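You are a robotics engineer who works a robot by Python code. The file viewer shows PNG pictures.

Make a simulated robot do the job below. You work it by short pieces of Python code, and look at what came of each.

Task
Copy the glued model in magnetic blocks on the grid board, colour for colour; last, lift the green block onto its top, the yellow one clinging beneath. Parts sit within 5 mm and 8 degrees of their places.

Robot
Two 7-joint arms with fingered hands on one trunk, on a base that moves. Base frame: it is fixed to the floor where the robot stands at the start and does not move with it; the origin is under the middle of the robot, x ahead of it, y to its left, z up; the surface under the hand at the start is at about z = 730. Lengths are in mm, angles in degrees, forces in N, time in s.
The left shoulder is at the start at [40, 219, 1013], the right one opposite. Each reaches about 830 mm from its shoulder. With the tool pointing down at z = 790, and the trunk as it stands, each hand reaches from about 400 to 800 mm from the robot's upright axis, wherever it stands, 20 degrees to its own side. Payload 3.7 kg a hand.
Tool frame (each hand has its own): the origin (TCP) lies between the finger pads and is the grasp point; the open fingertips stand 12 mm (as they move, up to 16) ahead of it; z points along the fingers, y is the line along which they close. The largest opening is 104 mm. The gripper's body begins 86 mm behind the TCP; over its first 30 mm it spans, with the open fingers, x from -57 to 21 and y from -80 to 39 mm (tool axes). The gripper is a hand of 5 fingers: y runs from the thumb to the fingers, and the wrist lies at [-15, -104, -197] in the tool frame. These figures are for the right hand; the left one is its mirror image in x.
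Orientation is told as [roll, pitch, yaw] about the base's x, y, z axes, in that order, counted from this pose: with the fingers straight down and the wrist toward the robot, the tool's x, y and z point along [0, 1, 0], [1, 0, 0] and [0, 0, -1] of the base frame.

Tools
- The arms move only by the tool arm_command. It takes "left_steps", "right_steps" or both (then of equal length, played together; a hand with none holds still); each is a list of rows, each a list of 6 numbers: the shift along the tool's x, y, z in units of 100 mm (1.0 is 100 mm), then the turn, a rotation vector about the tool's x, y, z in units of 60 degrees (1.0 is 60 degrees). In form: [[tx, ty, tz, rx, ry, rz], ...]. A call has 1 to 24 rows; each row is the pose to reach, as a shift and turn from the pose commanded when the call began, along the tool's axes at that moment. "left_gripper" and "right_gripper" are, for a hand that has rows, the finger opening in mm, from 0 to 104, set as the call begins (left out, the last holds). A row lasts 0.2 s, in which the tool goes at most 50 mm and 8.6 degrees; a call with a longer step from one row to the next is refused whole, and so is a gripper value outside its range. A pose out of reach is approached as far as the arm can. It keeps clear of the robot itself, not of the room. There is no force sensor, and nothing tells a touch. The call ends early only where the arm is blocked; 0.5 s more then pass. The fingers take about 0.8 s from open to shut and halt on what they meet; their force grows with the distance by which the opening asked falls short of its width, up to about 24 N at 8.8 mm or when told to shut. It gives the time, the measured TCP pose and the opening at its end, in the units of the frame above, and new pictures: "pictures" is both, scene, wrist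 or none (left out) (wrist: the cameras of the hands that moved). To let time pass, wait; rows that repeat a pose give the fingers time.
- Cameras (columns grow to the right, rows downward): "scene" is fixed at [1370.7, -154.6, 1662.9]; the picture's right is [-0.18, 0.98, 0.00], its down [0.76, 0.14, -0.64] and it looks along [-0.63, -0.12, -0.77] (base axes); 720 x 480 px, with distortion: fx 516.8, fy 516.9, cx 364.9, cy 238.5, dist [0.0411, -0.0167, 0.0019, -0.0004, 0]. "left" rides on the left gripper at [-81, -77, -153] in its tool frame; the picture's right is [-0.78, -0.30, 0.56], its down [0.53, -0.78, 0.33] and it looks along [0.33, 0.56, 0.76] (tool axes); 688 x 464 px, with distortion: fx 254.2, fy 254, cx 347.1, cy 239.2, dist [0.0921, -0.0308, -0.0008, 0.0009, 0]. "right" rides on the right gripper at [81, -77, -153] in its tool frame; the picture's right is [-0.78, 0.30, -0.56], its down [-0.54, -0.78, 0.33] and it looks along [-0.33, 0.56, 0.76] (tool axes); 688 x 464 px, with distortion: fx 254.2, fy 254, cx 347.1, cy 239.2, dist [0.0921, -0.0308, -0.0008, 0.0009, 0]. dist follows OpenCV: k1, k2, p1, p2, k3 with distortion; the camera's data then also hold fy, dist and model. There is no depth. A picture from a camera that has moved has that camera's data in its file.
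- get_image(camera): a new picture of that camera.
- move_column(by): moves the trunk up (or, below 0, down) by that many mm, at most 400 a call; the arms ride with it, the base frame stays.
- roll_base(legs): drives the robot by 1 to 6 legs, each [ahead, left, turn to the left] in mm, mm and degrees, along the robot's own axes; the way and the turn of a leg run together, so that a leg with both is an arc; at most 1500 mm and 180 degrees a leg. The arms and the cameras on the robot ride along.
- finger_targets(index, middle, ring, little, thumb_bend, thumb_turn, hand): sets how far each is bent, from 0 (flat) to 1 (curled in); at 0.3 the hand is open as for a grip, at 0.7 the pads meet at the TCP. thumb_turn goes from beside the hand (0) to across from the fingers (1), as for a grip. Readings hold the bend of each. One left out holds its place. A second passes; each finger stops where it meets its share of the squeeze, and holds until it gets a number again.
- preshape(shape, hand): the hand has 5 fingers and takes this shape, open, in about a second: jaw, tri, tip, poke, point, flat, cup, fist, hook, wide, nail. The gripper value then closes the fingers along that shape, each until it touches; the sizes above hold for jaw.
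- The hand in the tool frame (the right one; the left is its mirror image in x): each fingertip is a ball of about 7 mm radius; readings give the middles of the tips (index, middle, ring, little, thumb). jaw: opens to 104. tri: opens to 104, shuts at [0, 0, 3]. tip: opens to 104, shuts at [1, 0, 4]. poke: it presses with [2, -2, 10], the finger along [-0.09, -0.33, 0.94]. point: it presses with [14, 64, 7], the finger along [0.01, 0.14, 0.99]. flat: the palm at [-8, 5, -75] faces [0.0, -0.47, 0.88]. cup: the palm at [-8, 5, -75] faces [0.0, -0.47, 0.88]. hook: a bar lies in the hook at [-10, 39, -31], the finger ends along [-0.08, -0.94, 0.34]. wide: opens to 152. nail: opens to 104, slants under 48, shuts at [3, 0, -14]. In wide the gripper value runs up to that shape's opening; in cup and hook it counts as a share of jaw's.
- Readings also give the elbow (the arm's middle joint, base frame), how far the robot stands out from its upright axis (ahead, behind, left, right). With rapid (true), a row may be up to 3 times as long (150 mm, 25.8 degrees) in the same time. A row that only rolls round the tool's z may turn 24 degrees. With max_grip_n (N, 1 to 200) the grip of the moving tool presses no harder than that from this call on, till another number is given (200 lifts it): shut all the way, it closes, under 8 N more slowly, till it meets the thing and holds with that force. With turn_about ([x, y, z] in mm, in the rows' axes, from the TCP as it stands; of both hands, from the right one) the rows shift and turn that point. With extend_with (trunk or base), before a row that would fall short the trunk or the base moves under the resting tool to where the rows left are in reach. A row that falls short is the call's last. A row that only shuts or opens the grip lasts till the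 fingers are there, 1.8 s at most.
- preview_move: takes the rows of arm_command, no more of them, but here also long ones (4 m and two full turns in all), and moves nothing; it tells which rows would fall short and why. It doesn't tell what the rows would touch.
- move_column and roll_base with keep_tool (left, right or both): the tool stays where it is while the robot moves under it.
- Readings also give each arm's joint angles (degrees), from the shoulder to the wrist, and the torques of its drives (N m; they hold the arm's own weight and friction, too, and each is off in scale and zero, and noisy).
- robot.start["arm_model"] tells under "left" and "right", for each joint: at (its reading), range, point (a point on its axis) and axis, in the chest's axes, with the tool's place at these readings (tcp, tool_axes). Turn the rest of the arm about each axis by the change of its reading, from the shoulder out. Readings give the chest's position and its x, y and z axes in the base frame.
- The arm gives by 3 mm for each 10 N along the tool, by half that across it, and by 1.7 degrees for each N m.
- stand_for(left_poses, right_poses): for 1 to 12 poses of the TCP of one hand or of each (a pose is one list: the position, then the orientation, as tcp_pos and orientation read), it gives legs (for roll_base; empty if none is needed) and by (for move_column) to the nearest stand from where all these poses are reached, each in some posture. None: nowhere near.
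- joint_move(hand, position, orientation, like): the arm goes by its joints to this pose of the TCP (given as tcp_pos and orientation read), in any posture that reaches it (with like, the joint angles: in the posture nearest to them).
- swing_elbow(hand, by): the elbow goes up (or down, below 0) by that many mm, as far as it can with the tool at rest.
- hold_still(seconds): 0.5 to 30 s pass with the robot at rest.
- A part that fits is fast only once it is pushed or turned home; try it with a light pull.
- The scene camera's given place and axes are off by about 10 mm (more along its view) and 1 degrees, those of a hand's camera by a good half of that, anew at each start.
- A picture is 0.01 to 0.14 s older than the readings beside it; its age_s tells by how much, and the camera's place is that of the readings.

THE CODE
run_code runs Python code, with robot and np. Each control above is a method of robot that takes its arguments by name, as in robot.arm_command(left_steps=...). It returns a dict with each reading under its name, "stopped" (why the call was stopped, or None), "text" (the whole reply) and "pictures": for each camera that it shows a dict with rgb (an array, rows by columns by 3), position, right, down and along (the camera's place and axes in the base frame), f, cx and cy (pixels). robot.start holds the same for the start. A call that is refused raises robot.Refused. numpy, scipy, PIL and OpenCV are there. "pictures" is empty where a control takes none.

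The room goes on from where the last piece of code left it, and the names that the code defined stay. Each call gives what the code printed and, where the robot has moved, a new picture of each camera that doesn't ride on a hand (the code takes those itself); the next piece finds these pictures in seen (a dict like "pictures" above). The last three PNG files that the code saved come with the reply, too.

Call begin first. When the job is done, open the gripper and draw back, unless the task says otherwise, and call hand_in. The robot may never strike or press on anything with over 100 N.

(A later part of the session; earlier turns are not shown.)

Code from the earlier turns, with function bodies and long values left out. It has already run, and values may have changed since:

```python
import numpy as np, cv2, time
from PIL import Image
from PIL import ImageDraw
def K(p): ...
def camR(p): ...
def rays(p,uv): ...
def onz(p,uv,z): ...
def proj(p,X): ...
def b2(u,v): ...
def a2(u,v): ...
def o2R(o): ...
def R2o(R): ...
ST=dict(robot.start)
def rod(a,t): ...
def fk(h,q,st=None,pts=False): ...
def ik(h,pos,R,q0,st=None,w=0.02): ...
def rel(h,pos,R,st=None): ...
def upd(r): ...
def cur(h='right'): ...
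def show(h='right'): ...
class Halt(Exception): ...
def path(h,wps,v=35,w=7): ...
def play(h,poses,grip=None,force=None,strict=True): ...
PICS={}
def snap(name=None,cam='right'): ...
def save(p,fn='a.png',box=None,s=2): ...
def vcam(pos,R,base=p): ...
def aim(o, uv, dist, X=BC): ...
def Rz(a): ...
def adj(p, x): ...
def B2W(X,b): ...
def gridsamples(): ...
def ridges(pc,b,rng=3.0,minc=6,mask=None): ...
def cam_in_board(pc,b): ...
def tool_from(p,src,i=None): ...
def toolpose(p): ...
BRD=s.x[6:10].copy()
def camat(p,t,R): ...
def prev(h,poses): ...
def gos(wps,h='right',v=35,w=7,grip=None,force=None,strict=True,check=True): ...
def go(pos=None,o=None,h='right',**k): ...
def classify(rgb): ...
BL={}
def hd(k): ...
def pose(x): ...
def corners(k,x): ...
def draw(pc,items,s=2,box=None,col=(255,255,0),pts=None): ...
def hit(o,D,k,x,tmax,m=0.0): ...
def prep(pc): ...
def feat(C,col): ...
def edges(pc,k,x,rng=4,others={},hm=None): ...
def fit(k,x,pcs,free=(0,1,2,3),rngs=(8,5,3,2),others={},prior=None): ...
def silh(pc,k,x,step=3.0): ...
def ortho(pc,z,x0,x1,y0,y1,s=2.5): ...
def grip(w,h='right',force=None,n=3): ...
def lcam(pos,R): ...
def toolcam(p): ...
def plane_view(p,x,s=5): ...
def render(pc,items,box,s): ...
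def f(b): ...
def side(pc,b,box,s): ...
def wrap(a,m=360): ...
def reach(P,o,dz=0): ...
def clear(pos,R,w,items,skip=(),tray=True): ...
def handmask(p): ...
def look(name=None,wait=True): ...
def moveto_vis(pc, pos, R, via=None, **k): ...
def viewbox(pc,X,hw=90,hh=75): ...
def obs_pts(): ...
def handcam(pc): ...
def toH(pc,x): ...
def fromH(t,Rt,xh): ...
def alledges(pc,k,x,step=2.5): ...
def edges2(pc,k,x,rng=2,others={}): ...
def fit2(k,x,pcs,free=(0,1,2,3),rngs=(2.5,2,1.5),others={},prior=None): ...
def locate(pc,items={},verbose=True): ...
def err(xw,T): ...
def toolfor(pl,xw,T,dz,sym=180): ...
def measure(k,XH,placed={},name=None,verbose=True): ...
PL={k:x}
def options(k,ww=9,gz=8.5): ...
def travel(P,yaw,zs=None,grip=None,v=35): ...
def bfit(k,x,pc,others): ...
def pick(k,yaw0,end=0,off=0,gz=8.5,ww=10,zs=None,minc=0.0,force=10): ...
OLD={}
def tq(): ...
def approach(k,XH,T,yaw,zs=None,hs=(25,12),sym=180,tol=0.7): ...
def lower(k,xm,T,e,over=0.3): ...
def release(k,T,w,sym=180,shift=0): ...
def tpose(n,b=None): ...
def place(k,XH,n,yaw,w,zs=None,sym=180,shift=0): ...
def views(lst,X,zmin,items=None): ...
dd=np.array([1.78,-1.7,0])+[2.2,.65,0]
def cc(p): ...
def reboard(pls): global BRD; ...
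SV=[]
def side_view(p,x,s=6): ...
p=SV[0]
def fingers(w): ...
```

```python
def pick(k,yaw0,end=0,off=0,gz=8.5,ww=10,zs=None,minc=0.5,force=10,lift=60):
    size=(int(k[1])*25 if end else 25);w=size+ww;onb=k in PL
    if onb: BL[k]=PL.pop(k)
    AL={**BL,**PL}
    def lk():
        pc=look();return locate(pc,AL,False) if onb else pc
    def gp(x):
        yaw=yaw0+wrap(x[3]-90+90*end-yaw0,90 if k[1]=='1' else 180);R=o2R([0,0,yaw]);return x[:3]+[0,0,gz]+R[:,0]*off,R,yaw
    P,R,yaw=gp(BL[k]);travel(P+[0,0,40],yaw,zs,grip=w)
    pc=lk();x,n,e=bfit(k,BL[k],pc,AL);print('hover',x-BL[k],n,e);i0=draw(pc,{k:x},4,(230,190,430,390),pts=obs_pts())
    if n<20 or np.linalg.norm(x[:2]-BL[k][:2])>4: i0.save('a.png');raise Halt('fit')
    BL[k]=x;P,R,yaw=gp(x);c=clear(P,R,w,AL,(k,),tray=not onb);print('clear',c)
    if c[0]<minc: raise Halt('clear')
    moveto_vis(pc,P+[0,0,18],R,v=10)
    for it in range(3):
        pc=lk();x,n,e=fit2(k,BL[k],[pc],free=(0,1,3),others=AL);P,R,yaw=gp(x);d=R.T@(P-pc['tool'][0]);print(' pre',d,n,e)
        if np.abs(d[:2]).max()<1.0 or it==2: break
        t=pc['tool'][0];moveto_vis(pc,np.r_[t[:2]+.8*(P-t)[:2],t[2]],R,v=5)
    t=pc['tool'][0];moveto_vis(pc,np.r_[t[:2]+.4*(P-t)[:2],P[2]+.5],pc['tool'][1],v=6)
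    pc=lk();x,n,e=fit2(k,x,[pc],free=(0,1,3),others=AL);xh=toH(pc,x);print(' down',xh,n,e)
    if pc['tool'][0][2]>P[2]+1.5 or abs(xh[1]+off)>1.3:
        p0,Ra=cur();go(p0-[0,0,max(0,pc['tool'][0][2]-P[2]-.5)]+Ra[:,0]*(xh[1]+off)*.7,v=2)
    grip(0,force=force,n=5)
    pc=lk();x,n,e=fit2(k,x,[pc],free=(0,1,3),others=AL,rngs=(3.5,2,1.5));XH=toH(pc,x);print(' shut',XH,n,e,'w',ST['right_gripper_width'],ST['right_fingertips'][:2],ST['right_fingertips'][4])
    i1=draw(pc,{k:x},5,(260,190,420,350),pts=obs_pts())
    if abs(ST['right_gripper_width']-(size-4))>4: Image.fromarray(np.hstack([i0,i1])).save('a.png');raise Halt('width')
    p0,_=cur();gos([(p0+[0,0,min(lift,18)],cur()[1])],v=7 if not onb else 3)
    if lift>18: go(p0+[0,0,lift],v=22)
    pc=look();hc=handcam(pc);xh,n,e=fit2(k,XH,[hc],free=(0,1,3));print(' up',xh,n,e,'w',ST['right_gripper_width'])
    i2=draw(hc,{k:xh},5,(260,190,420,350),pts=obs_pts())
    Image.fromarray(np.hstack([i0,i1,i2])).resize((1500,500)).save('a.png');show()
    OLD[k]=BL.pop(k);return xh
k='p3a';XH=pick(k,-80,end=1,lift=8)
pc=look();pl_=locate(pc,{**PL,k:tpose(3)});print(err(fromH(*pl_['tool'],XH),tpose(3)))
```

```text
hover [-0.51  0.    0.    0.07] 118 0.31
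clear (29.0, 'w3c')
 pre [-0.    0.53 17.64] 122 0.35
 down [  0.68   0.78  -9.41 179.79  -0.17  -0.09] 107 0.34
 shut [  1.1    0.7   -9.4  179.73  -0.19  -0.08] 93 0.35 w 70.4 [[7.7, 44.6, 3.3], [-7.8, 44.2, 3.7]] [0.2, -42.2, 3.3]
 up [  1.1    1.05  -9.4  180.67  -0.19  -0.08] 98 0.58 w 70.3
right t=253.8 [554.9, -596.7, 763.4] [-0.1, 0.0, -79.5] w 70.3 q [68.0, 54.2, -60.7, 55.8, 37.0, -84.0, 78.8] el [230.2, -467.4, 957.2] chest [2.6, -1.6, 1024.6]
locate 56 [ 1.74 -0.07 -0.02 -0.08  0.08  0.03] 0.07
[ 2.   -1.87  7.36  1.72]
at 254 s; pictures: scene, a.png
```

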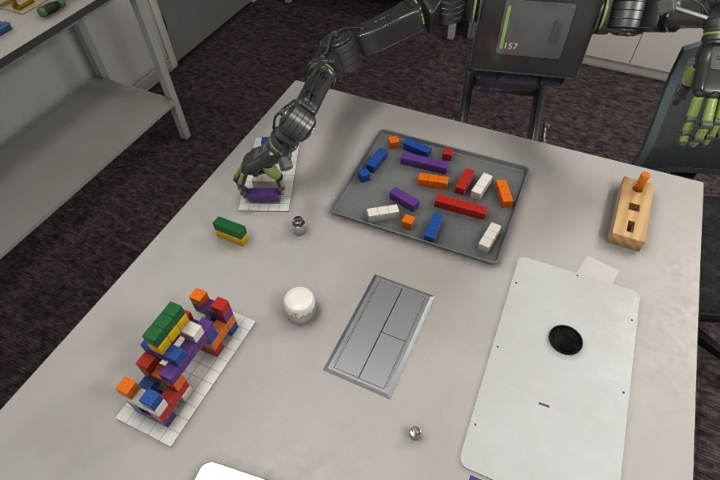

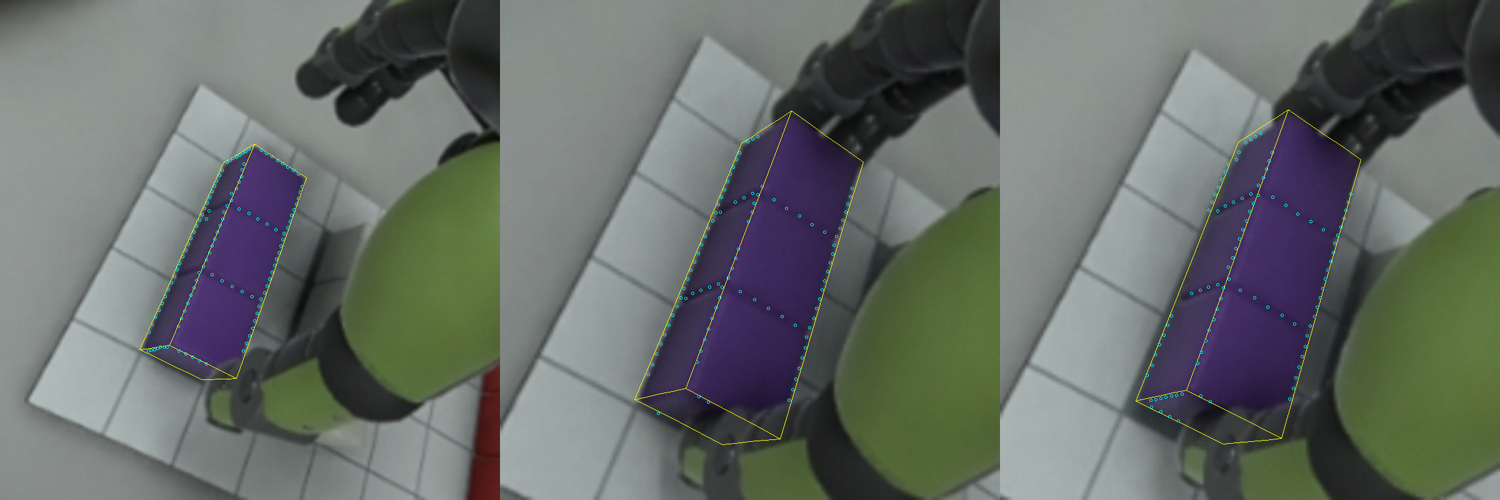

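```python
def measure(k,XH,placed={},name=None,verbose=True):
    pc=look(name);hc=handcam(pc)
    xh,n,e=fit2(k,XH,[hc],free=(0,1,3));pts=obs_pts()
    it=dict(placed);it[k]=fromH(*pc['tool'],xh);pl=locate(pc,it,verbose);xw=fromH(*pl['tool'],xh)
    measure.off=pl['tool'][0]-pl['tool0'][0]
    measure.im=draw(hc,{k:xh},5,(250,190,420,350),pts=pts)
    return pl,xh,xw
def release(k,T,w,sym=180,shift=0):
    i1=measure.im
    if shift: p0,Ra=cur();gos([(p0+Ra[:,1]*shift*f_,Ra) for f_ in(.3,.6,1,1)],grip=w,v=1,check=False)
    else: grip(w,n=4)
    pc=look();it=dict(PL);it[k]=T;pl=locate(pc,it,False);x,n_,e=fit2(k,T,[pl],free=(0,1,3),others=PL,rngs=(3.5,2.5,1.5));print(' open',err(x,T),n_,e,'w',ST['right_gripper_width'],'boardoff',measure.off[:2],(pl['tool'][0]-pl['tool0'][0])[:2])
    i2=draw(pl,{k:T},5,(250,190,420,350))
    p0,_=cur();go(p0+[0,0,20],v=5);go(p0+[0,0,55],v=20)
    pc=look();pl=locate(pc,it,False);x,n_,e=fit2(k,x,[pl],free=(0,1,3),others=PL);print(' placed',k,err(x,T),n_,e,'boardoff',(pl['tool'][0]-pl['tool0'][0])[:2]);PL[k]=x
    Image.fromarray(np.hstack([i1,i2,draw(pl,{k:T},4,(200,180,420,380),pts=obs_pts())])).resize((1548,480)).save('b.png')
XH[1]=.7;XH[3]=179.8
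place(k,XH,3,BRD[3]-90,85,zs=780)
k='w3c';XH=pick(k,-80,end=1,lift=18,zs=805);place(k,XH,2,BRD[3]-90,85,zs=780)
```

```text
h 25 inhand [  0.73   0.52  -9.4  179.99] err [ 1.73 -2.03 27.47 -0.11]
 h 25 inhand [  0.68   0.4   -9.4  180.13] err [ 0.57  0.38 25.76 -0.02]
 h 12 inhand [  0.79   0.42  -9.4  180.02] err [ 0.62  0.28 25.83 -0.01]
 h 12 inhand [  0.78   0.46  -9.4  179.98] err [ 0.2   0.42 11.9   0.02]
 clear (25.8, 'w3c')
 5mm [  0.89   0.51  -9.4  180.  ] [-0.6  -0.42  4.19 -0.02]
 set: inhand [  0.93   0.82  -9.4  179.97] err [ 0.39 -0.48  0.13 -0.04] tq [13.86  4.69  4.63  1.48 -0.76  0.18 -0.04]
 open [0.49 0.53 0.   0.15] 117 0.43 w 84.9 boardoff [ 0.82 -0.11] [ 0.88 -0.11]
 placed p3a [0.56 0.48 0.   0.17] 135 0.34 boardoff [0.88 0.01]
hover [-0.22 -0.38  0.   -0.12] 126 0.27
clear (28.0, 'p3a')
 pre [ 0.55  0.23 18.16] 126 0.35
 down [  -0.07   -0.57   -8.43 -179.63   -0.25   -0.2 ] 112 0.35
 shut [  -0.09   -0.6    -8.35 -179.78   -0.25   -0.14] 94 0.37 w 69.0 [[7.9, 43.4, 3.9], [-8.8, 42.1, 4.4]] [0.2, -42.3, 3.4]
 up [  -0.21   -0.3    -8.35 -180.21   -0.25   -0.14] 98 0.32 w 68.7
right t=275.7 [503.3, -605.4, 772.3] [-0.1, -0.2, -81.8] w 68.7 q [63.3, 64.7, -59.3, 71.1, 40.4, -88.8, 84.6] el [178.2, -500.1, 964.8] chest [2.1, 0.1, 1022.1]
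 h 25 inhand [  -0.15   -0.35   -8.35 -179.99] err [ 0.64 -0.99 28.17 -0.56]
 h 25 inhand [  -0.11   -0.35   -8.35 -179.93] err [-0.19  0.13 25.07  0.41]
 h 12 inhand [  -0.11   -0.35   -8.35 -179.94] err [-0.36  0.09 24.96  0.43]
 h 12 inhand [  -0.1    -0.36   -8.35 -179.81] err [ 0.22 -0.42 11.81  0.03]
 clear (24.2, 'p3a')
 5mm [  -0.17   -0.36   -8.35 -179.61] [-0.78  0.14  5.27  0.34]
 set: inhand [  -0.03    0.12   -8.35 -179.89] err [0.85 0.28 0.01 0.06] tq [10.91  6.42  5.09  1.04 -0.7   0.03 -0.04]
 open [0.76 0.5  0.   0.36] 116 0.51 w 82.8 boardoff [ 0.72 -0.29] [ 0.69 -0.29]
 placed w3c [0.53 0.81 0.   0.19] 137 0.43 boardoff [ 0.99 -0.3 ]
at 288 s; pictures: scene, a.png, b.png
```

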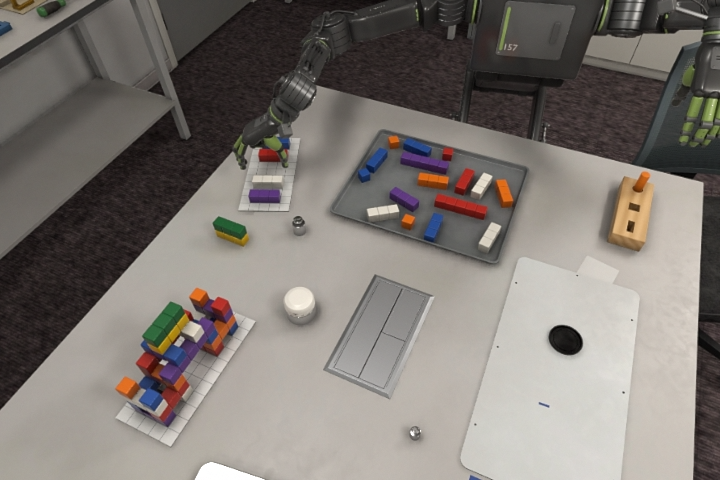

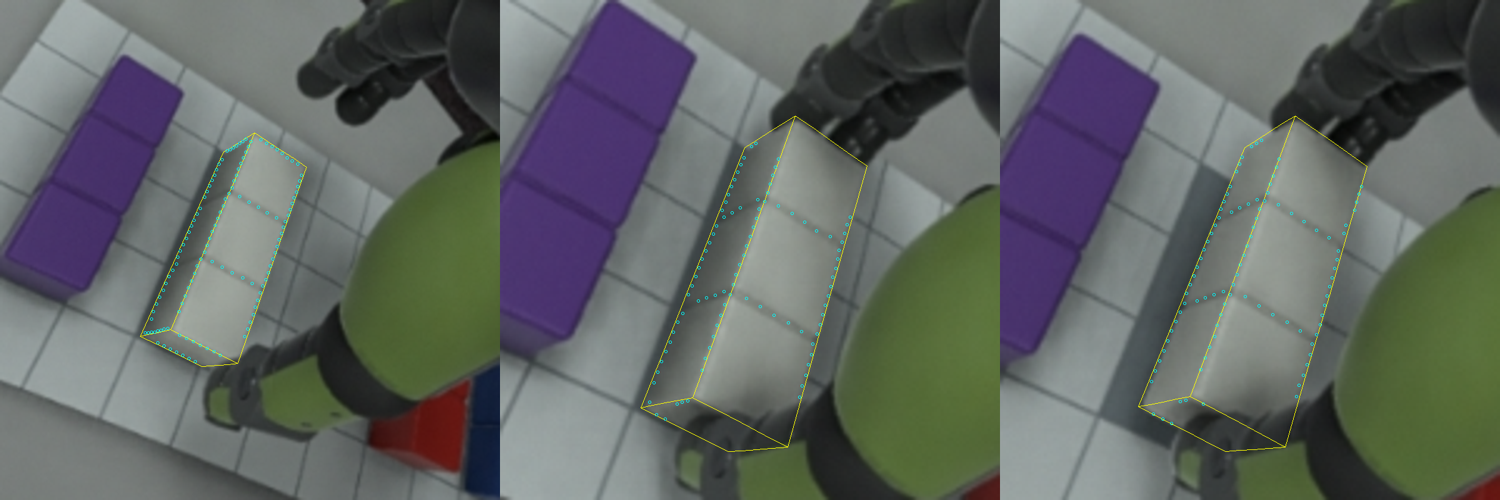

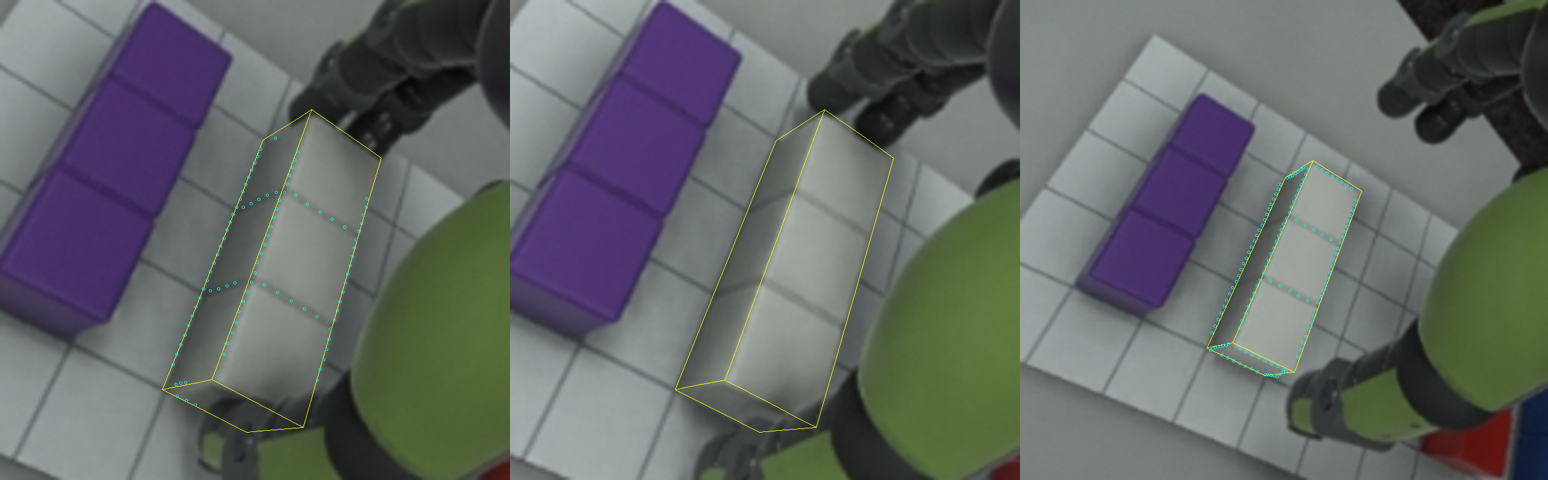

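```python
k='o3a';XH=pick(k,-2,gz=9)
T=tpose(4);pl_,xm,e=approach(k,XH,T,BRD[3]-90,hs=(30,15))
def lowerbars(pl,keys,ns):
    for kk,n in zip(keys,ns):
        x,m,ee=fit2(kk,PL[kk],[pl],free=(0,1,3),others={**PL,k:fromH(*pl['tool'],xm)});print('   ',kk,err(x,tpose(n)),m,ee)
lowerbars(pl_,['b3c','r3a'],[0,1]);print(tq())
for dz in(10,7):
    p0,_=cur();go(p0+[0,0,dz-e[2]],v=3);pl_,xh,xw=measure(k,xm,PL,verbose=False);e=err(xw,T);print(dz,xh,e,tq());lowerbars(pl_,['b3c','r3a'],[0,1])
draw(pl_,{**PL,k:xw},5,(230,170,430,370)).save('b.png')
```

```text
hover [-0.47 -0.15  0.    0.26] 95 0.27
clear (6.8, 'p5')
 pre [ 1.41 -0.68 16.32] 90 0.37
 pre [ 1.04 -0.22 16.71] 89 0.35
 pre [ 0.15  0.37 17.23] 91 0.35
 down [ 0.52 -0.42 -8.38 90.24  0.1  -0.13] 79 0.32
 shut [-0.33 -0.26 -8.33 88.05  0.1  -0.13] 64 0.31 w 21.9 [[8.3, 18.3, 2.8], [-8.1, 18.4, 3.3]] [-0.7, -16.8, 2.5]
 up [ 0.22 -0.18 -8.33 88.88  0.1  -0.13] 63 0.34 w 21.9
right t=302.6 [424.5, -191.9, 813.8] [-0.2, -0.1, -2.6] w 21.9 q [65.9, 56.0, -65.1, 133.5, 47.4, -92.0, 71.9] el [220.1, -472.7, 950.0] chest [-0.2, -0.0, 1022.0]
 h 30 inhand [-0.24 -0.07 -8.33 88.98] err [ 4.93 -0.38 33.03 -0.91]
 h 30 inhand [-0.31 -0.08 -8.33 88.84] err [-0.76  0.86 30.06 -0.08]
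 h 15 inhand [-0.34 -0.06 -8.33 88.76] err [-0.6   0.96 30.15 -0.11]
 h 15 inhand [-1.03  0.27 -8.33 87.26] err [-1.32 -0.09 14.71 -0.49]
 h 15 inhand [-1.08  0.08 -8.33 87.56] err [-0.79  0.04 14.97 -0.37]
 h 15 inhand [-1.06  0.06 -8.33 87.64] err [-0.08 -0.11 14.99 -0.16]
    b3c [1.84 0.92 0.   2.61] 21 0.36
    r3a [ 0.72  0.91  0.   -0.19] 107 0.27
[ 5.97  8.19  6.43 -0.21 -0.76  0.04  0.  ]
10 [-1.13 -0.74 -8.33 89.81  0.1  -0.13] [-0.32  0.46 10.08  1.84] [ 6.2   8.56  6.6  -0.22 -0.77 -0.02 -0.01]
    b3c [-0.35  0.66  0.    1.55] 11 0.24
    r3a [ 0.73  0.92  0.   -0.26] 110 0.28
7 [-0.95 -0.37 -8.33 88.68  0.1  -0.13] [ 0.7  -0.04  7.08  0.71] [ 6.28  8.67  6.46 -0.08 -0.78  0.02 -0.07]
    b3c [-1.1   0.14  0.    4.09] 10 0.33
    r3a [ 0.69  0.81  0.   -0.17] 102 0.28
at 315 s; pictures: scene, a.png, b.png
```

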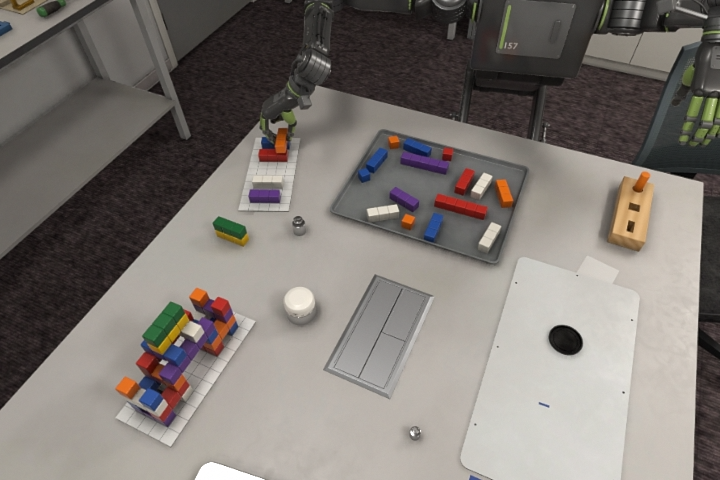

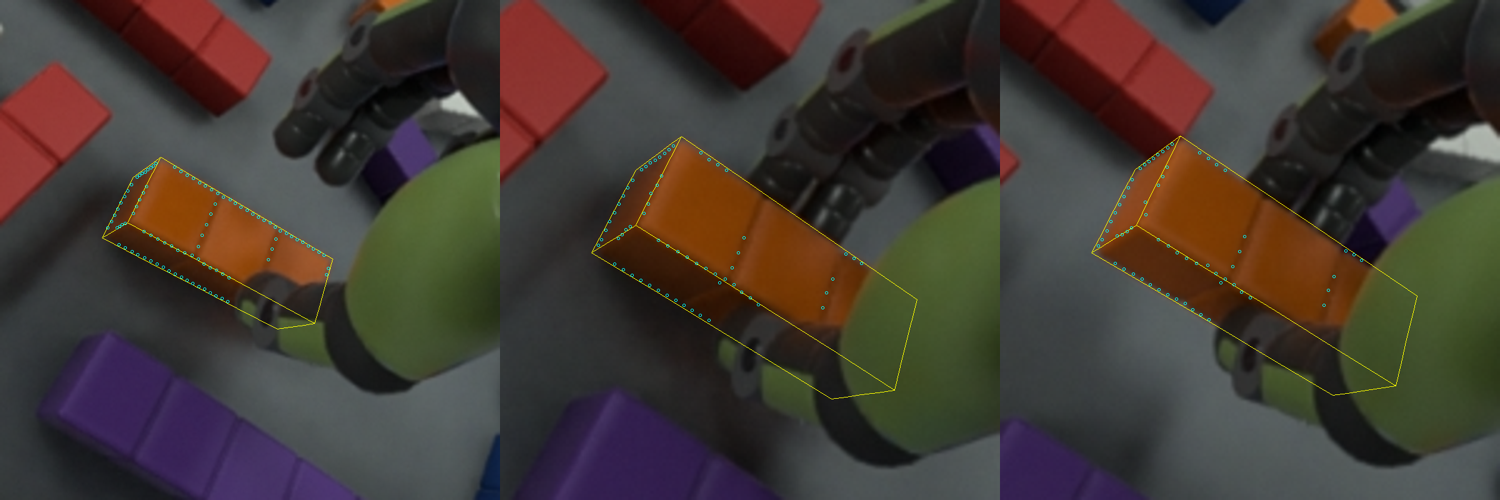

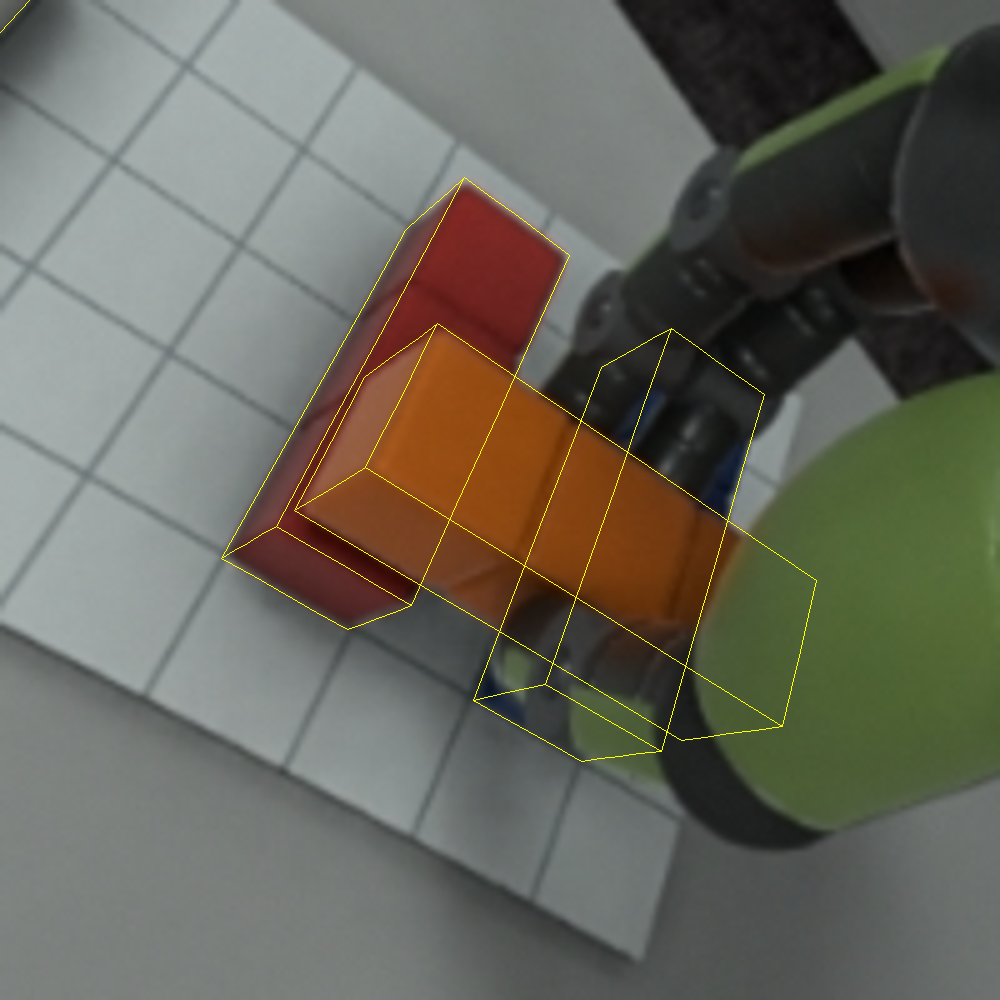

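```python
pl_,xh,e=lower(k,xm,T,e)
if e[2]>1.2: pl_,xh,e=lower(k,xm,T,e*[0,0,1,0])
release(k,T,34)
def check(keys,pls,free=(0,1,3)):
    for kk in keys:
        x,m,ee=fit2(kk,PL[kk],pls,free=free,others=PL,rngs=(3,2,1.5));print('   ',kk,err(x,tpose(IDX[kk])),m,ee)
        if m>40 and len(free)==3: PL[kk]=x
IDX={'b3c':0,'r3a':1,'w3c':2,'p3a':3,'o3a':4}
pc=look();pl_=locate(pc,PL);check(['b3c','r3a','o3a'],[pl_])
```

```text
set: inhand [-0.54 -0.44 -8.33 88.72] err [-0.66  0.3   0.23  0.77] tq [ 5.04  8.09  5.16 -0.09 -0.35 -0.16 -0.05]
 open [-0.81  0.34  0.    0.99] 82 0.41 w 33.8 boardoff [ 0.86 -0.21] [1.27 0.22]
 placed o3a [-0.77  0.47  0.    0.58] 103 0.39 boardoff [ 0.45 -0.17]
locate 109 [ 0.44 -0.15  0.18  0.01  0.07 -0.01] 0.05
    b3c [0.35 0.7  0.   0.13] 68 0.34
    r3a [ 0.61  0.85  0.   -0.19] 76 0.24
    o3a [-0.76  0.49  0.    0.56] 103 0.39
at 322 s; pictures: scene, b.png
```

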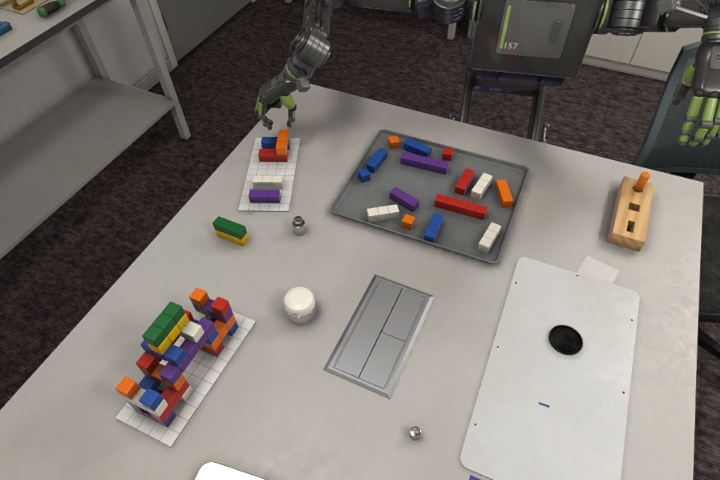

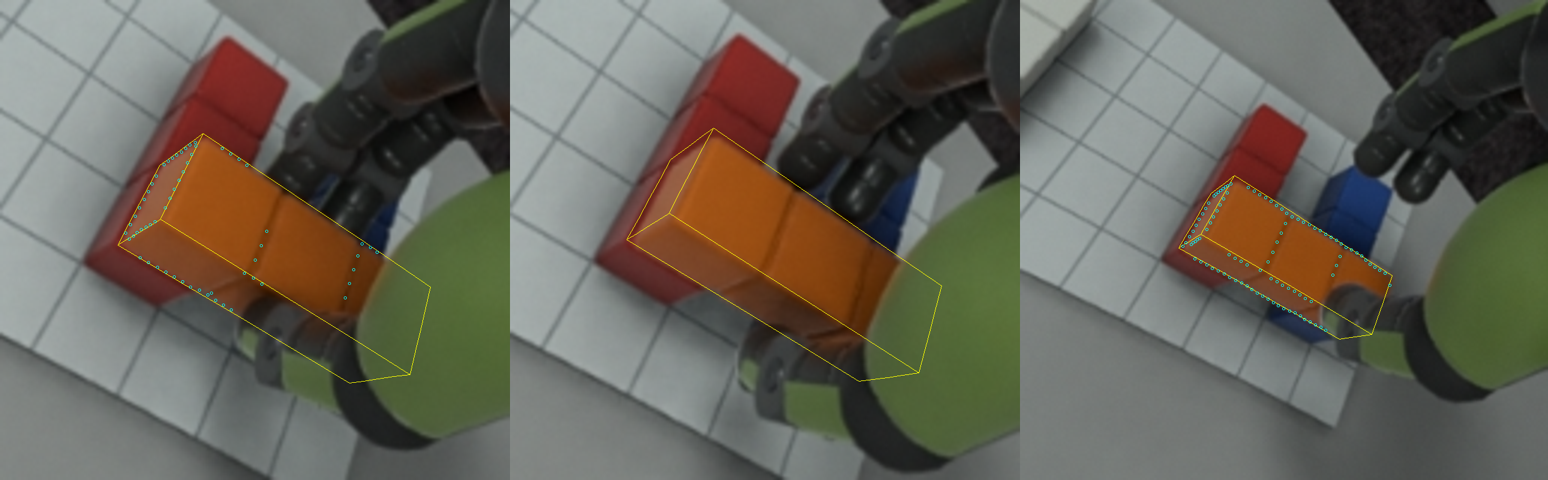

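```python
k='w3a';IDX[k]=5;XH=pick(k,-20,end=1);place(k,XH,5,BRD[3],85)
pc=look();pl_=locate(pc,PL);check(['b3c','r3a','o3a'],[pl_])
```

```text
hover [-0.93  1.19  0.   -0.04] 128 0.34
clear (9.0, 'r5')
 pre [ 1.21 -0.28 17.67] 129 0.37
 pre [-0.8  -0.16 18.22] 130 0.41
 down [ 0.08 -0.31 -9.82  0.45 -0.04  0.29] 121 0.46
 shut [-0.55 -0.57 -9.9   0.45 -0.05  0.28] 101 0.48 w 70.3 [[8.8, 41.7, 4.4], [-8.1, 42.3, 4.9]] [0.1, -43.8, 3.1]
 up [-0.68 -0.63 -9.9   0.88 -0.05  0.28] 97 0.39 w 70.3
right t=335.9 [417.7, -70.3, 815.2] [0.1, -0.2, -21.2] w 70.3 q [98.1, 25.5, -98.0, 124.2, 60.8, -100.5, 118.4] el [328.2, -338.3, 1051.6] chest [1.0, 1.2, 1012.3]
 h 25 inhand [-0.87 -0.52 -9.9   0.46] err [ 3.11 -0.51 27.43  0.61]
 h 25 inhand [-0.86 -0.47 -9.9   0.51] err [ 0.51 -0.24 25.19  0.03]
 h 12 inhand [-0.86 -0.46 -9.9   0.49] err [ 0.62 -0.17 25.29  0.02]
 h 12 inhand [-0.84 -0.39 -9.9   0.65] err [-0.51  0.68 12.46 -0.02]
 clear (14.8, 'b3c')
 5mm [-0.82 -0.45 -9.9   0.71] [-0.43  0.14  4.76  0.16]
 set: inhand [-0.69 -0.24 -9.9   0.28] err [ 0.13 -0.27  0.7  -0.23] tq [ 4.45 -0.83  5.6  -0.25  0.22  0.41 -0.02]
 open [-0.23 -0.74  0.   -0.36] 119 0.5 w 86.2 boardoff [0.8  0.28] [1.76 0.11]
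 placed w3a [-0.37 -0.66  0.    0.01] 122 0.35 boardoff [ 0.68 -0.46]
locate 75 [ 0.67 -0.52  0.56 -0.12 -0.08  0.03] 0.05
    b3c [-0.97  1.67  0.    0.35] 56 0.39
    r3a [ 0.84  1.3   0.   -3.9 ] 28 0.32
    o3a [-0.82  0.3   0.    1.12] 69 0.4
at 353 s; pictures: scene, a.png, b.png
```

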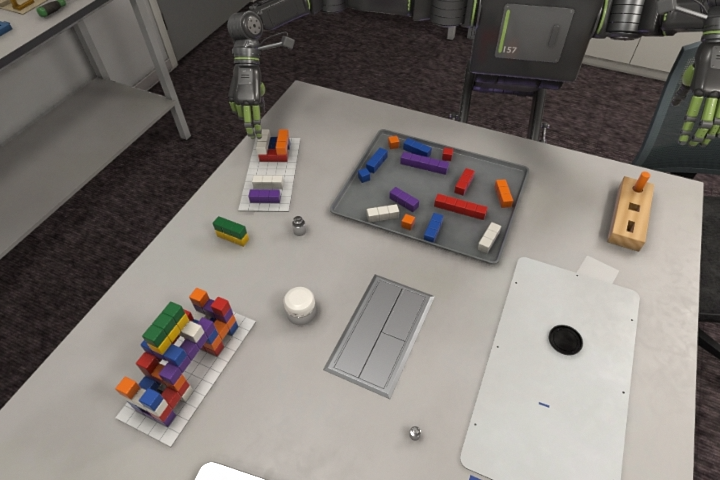

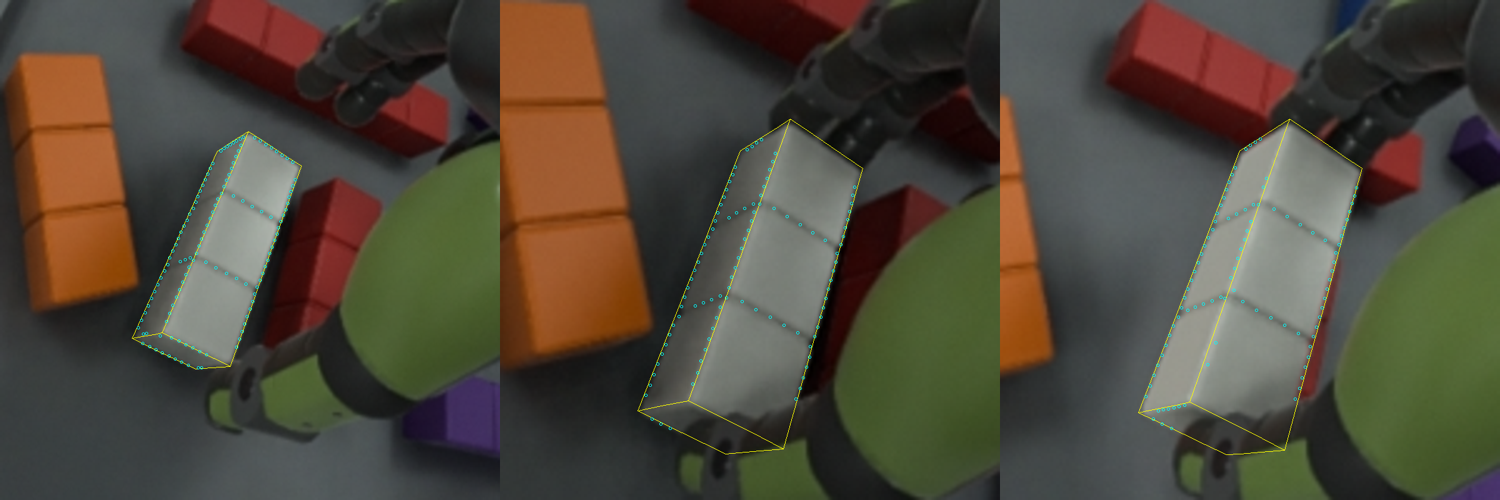

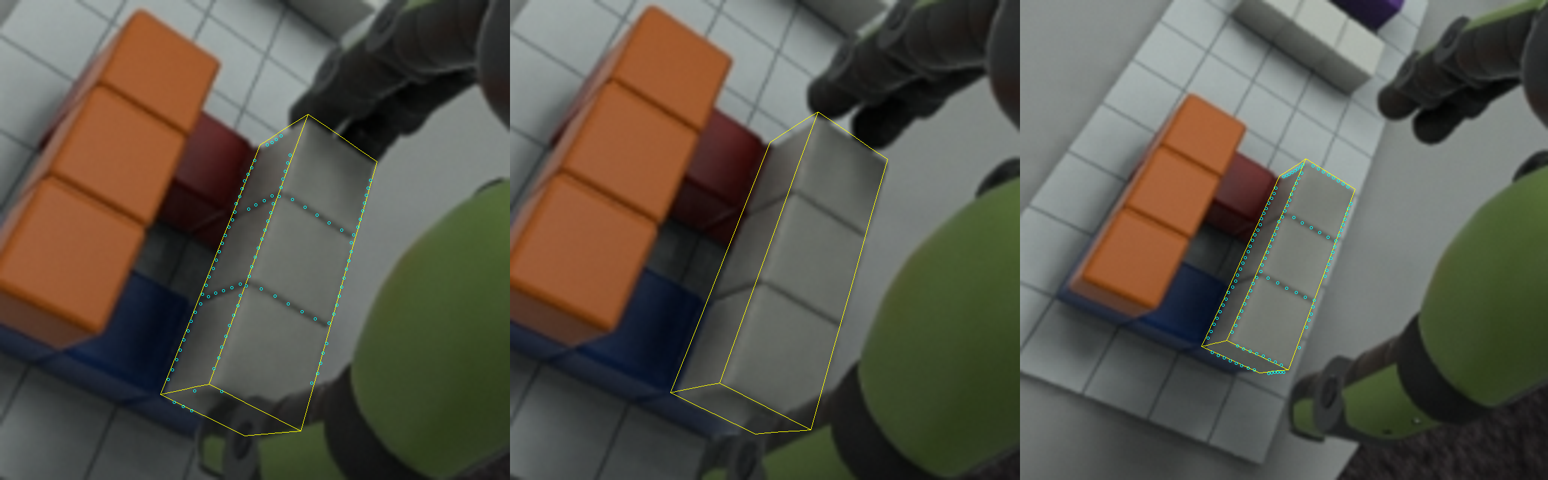

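```python
k='b3b';IDX[k]=7;XH=pick(k,70,gz=9);place(k,XH,7,BRD[3]-90,34)
```

```text
hover [-0.24 -0.88  0.   -0.12] 106 0.3
clear (5.9, 'rim')
 pre [ 0.56  0.42 18.95] 98 0.31
 down [ -0.5   -0.33  -8.28 -90.41  -0.09  -0.07] 90 0.35
 shut [ -0.17  -0.18  -8.17 -92.12  -0.09  -0.08] 72 0.33 w 21.9 [[8.3, 19.0, 4.9], [-8.6, 17.4, 4.2]] [0.2, -16.5, 2.6]
 up [ -0.04  -0.38  -8.17 -91.88  -0.09  -0.08] 71 0.42 w 21.9
right t=365.0 [372.5, -346.8, 813.3] [0.1, -0.1, 70.7] w 21.9 q [85.8, 88.2, -85.8, 109.0, 119.8, -67.2, -56.0] el [69.6, -540.3, 1012.9] chest [-0.3, -0.4, 1012.9]
 h 25 inhand [ -0.92   0.19  -8.17 -91.87] err [ 0.21  0.16 25.87 -1.79]
 h 25 inhand [ -0.82  -0.02  -8.17 -92.02] err [-0.31 -0.96 25.28  0.06]
 h 12 inhand [ -0.82   0.01  -8.17 -92.07] err [-0.36 -1.01 25.27  0.01]
 h 12 inhand [ -0.84   0.05  -8.17 -91.91] err [ 0.27  0.25 12.42  0.01]
 clear (12.9, 'w3c')
 5mm [ -0.74   0.08  -8.17 -92.04] [ 0.06 -0.01  4.13 -0.07]
 set: inhand [ -0.67  -0.42  -8.17 -89.97] err [-0.15  0.32  1.16  2.01] tq [12.12  2.24  4.45 -0.01 -0.59  0.   -0.04]
 open [-0.43 -0.31  0.    1.8 ] 82 0.43 w 32.2 boardoff [ 0.74 -0.47] [ 0.74 -0.45]
 placed b3b [-0.32 -0.34  0.    2.25] 105 0.31 boardoff [1.43 0.11]
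at 384 s; pictures: scene, a.png, b.png
```

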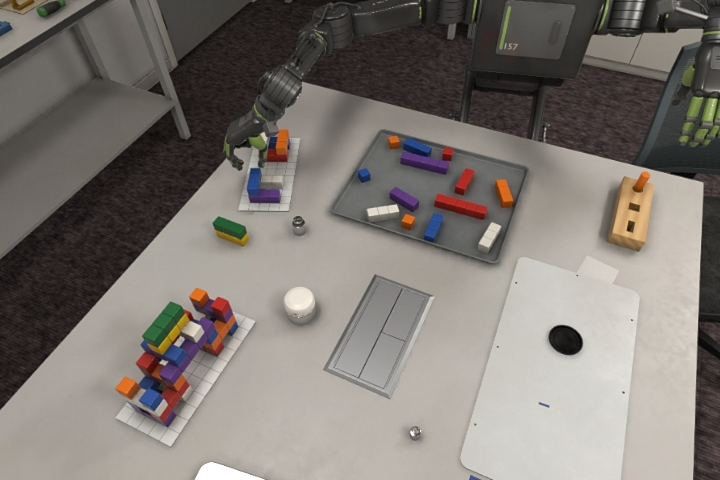

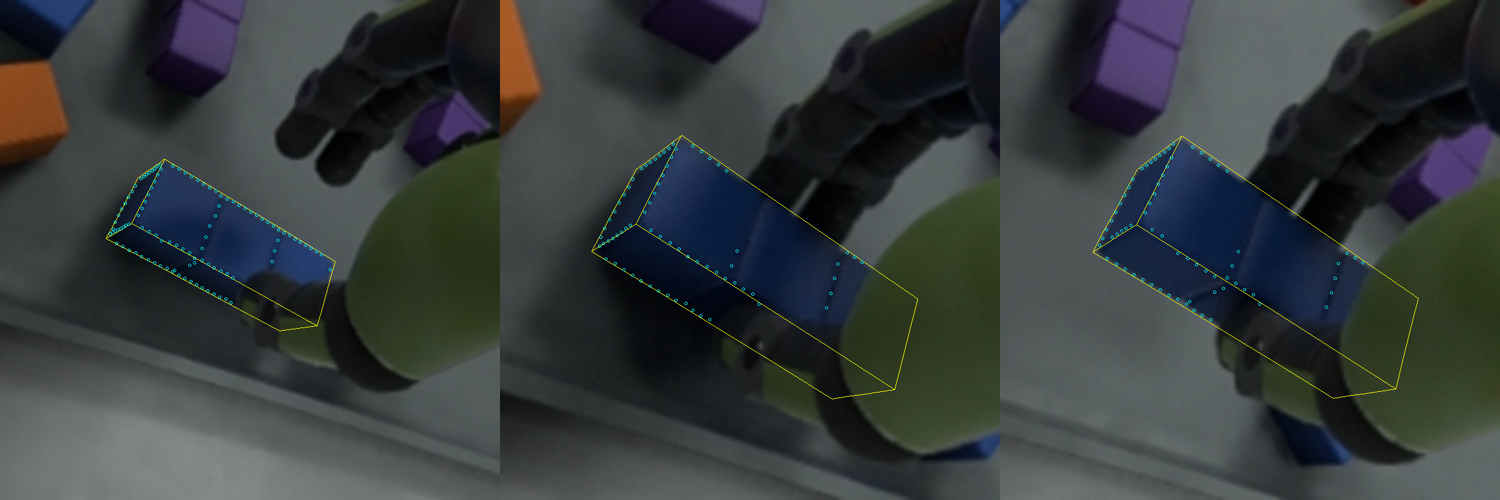

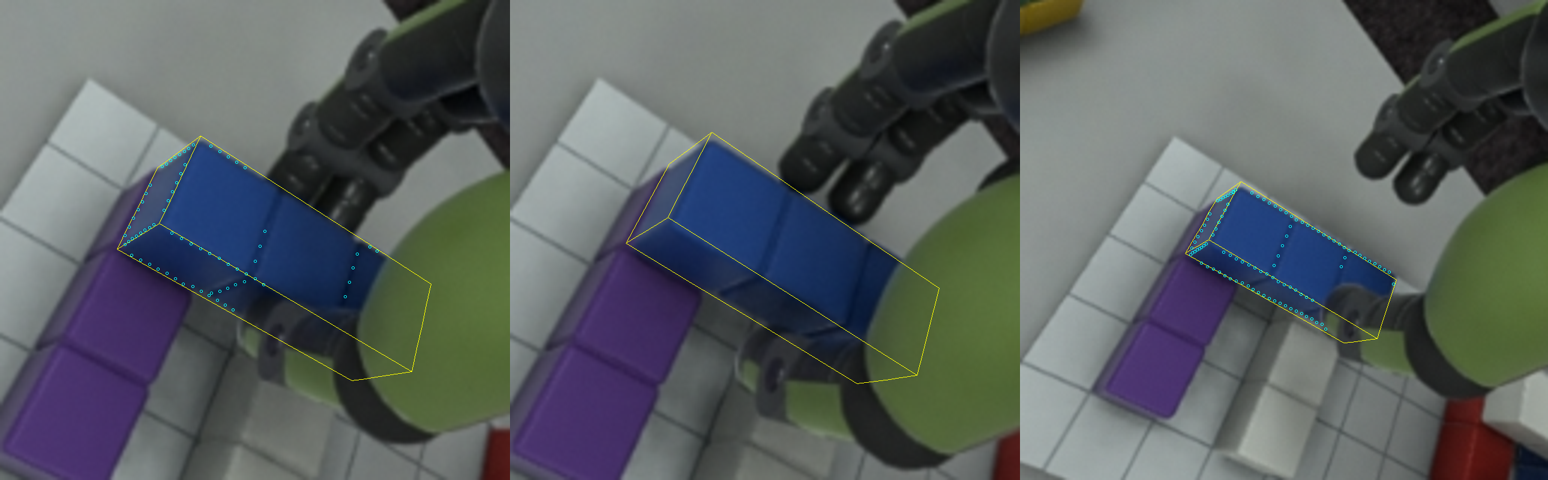

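```python
def approach(k,XH,T,yaw,zs=None,hs=(25,12),sym=180,tol=0.7):
    travel(T[:3]+[0,0,-XH[2]+hs[0]+3],yaw,zs)
    xs=[XH];side=ST['right_gripper_width']<40
    for h in hs:
        for it in range(4):
            pl,xh,xw=measure(k,xs[-1],PL,verbose=False);xs.append(xh);xm=xh.copy();xm[3]=np.mean([a[3] for a in xs[-4:]])
            nom=np.round(xm[3]/90)*90-1.0
            if side and abs(xm[3]-nom)<1.8: xm[3]=nom
            xw=fromH(*pl['tool'],xm);e=err(xw,T);e[3]=wrap(e[3],sym)
            print(' h',h,'inhand',xh[:4],'err',e)
            if np.linalg.norm(xh[:2]-XH[:2])>3 or abs(xh[3]-XH[3])>6: measure.im.save('a.png');raise Halt('slip')
            if it>0 and (h!=hs[-1] or (np.abs(e[:2]).max()<tol and abs(e[3])<1) or it==3): break
            P,R=toolfor(pl,xw,T,h,sym);t=pl['tool'][0]
            if it>0: P=t+(P-t)*[.7,.7,0]
            moveto_vis(pl,P,R,v=6)
    return pl,xm,e
k='r3b';IDX[k]=6;XH=pick(k,-16,end=1);place(k,XH,6,BRD[3],85)
pc=look();pl_=locate(pc,PL);check(['w3c','p3a','b3b'],[pl_])
for kk in BL: options(kk,gz=9)
```

```text
hover [-1.52 -0.15  0.   -0.26] 126 0.33
clear (9.0, 'r5')
 pre [-2.05  0.45 18.89] 133 0.4
 pre [-0.56 -0.16 18.96] 132 0.41
 down [ 0.12 -0.67 -7.57  0.21 -0.02  0.03] 121 0.39
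 shut [-2.8  -0.47 -7.57  0.14 -0.02  0.03] 103 0.37 w 71.7 [[9.2, 40.4, 4.2], [-9.0, 39.2, 3.9]] [0.2, -45.7, 2.9]
 up [-2.79 -0.53 -7.57  0.35 -0.02  0.03] 104 0.39 w 71.7
right t=398.2 [412.3, -112.9, 813.5] [0.0, 0.0, -16.6] w 71.7 q [90.5, 36.5, -92.1, 130.8, 54.1, -101.0, 107.9] el [307.3, -393.5, 1022.9] chest [0.8, 0.5, 1018.4]
 h 25 inhand [-2.75 -0.41 -7.57  0.82] err [-3.18 -1.42 28.65  0.33]
 h 25 inhand [-2.77 -0.36 -7.57  0.86] err [ 0.28  0.48 25.1   0.42]
 h 12 inhand [-2.76 -0.37 -7.57  0.85] err [ 0.38  0.58 25.24  0.48]
 h 12 inhand [-2.74 -0.32 -7.57  0.88] err [-0.39  0.55 12.1   0.1 ]
 clear (11.9, 'w3c')
 5mm [-2.75 -0.29 -7.57  0.86] [-0.09 -0.33  5.17  0.11]
 set: inhand [-2.6  -0.48 -7.57  0.72] err [-0.62 -0.31  0.39 -0.05] tq [ 8.98  3.17  4.7  -0.16  0.18  0.29 -0.08]
 open [-1.06 -0.52  0.   -0.47] 94 0.45 w 86.0 boardoff [ 1.65 -0.36] [1.5  0.32]
 placed r3b [-1.57 -0.49  0.   -0.33] 128 0.44 boardoff [2.26 0.09]
locate 82 [ 2.23  0.13 -0.21 -0.11 -0.11  0.06] 0.06
    w3c [ 0.38  0.21  0.   -0.05] 53 0.27
    p3a [-0.46  0.35  0.   -1.12] 44 0.48
    b3b [ 0.01 -0.23  0.    1.44] 67 0.46
o1a S -66 0.5/b3a | S 113 -7.6/b3a | E  23 5.8/b3a
b3a S -22 -3.6/p5 -4.4/p5 -5.7/p5 | E  67 -0.0/o1a | E-112 -5.4/o1a
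r1 S -87 -3.3/b3a | S  92 6.5/b3a | E   2 -4.6/p5
p5 S  -9 -5.9/b3a -7.4/b3a -0.9/b3a
b1 S -58 0.6/rim | S 121 4.7/rim | E  31 5.4/rim
o3b S -74 11.3/rim 7.9/rim 4.7/rim | S 105 1.9/rim 4.2/rim 6.5/rim | E  15 0.9/rim
p3b S -29 -3.3/w3b -1.7/w3b -6.2/w3b | E  60 20.8/b3d | E-119 26.5/b3d
r5 S -10 9.4/b3d 15.3/b3d 22.2/b3d
w3b S  22 3.5/rim 6.4/rim 9.3/rim | E 112 3.7/p3b | E -67 -0.0/rim
o1b S-106 -7.6/w3b | S  73 1.3/w3b | E -16 4.9/rim
b3d S-101 6.3/o1b 2.3/o1b 2.5/o1b | S  78 11.1/o1b 10.4/o1b 10.0/o1b | E -11 -0.6/rim
w3d S-110 2.8/rim 3.7/rim 4.6/rim | S  69 4.0/rim 3.1/rim 2.2/rim | E -20 8.5/rim
at 415 s; pictures: scene, a.png, b.png
```

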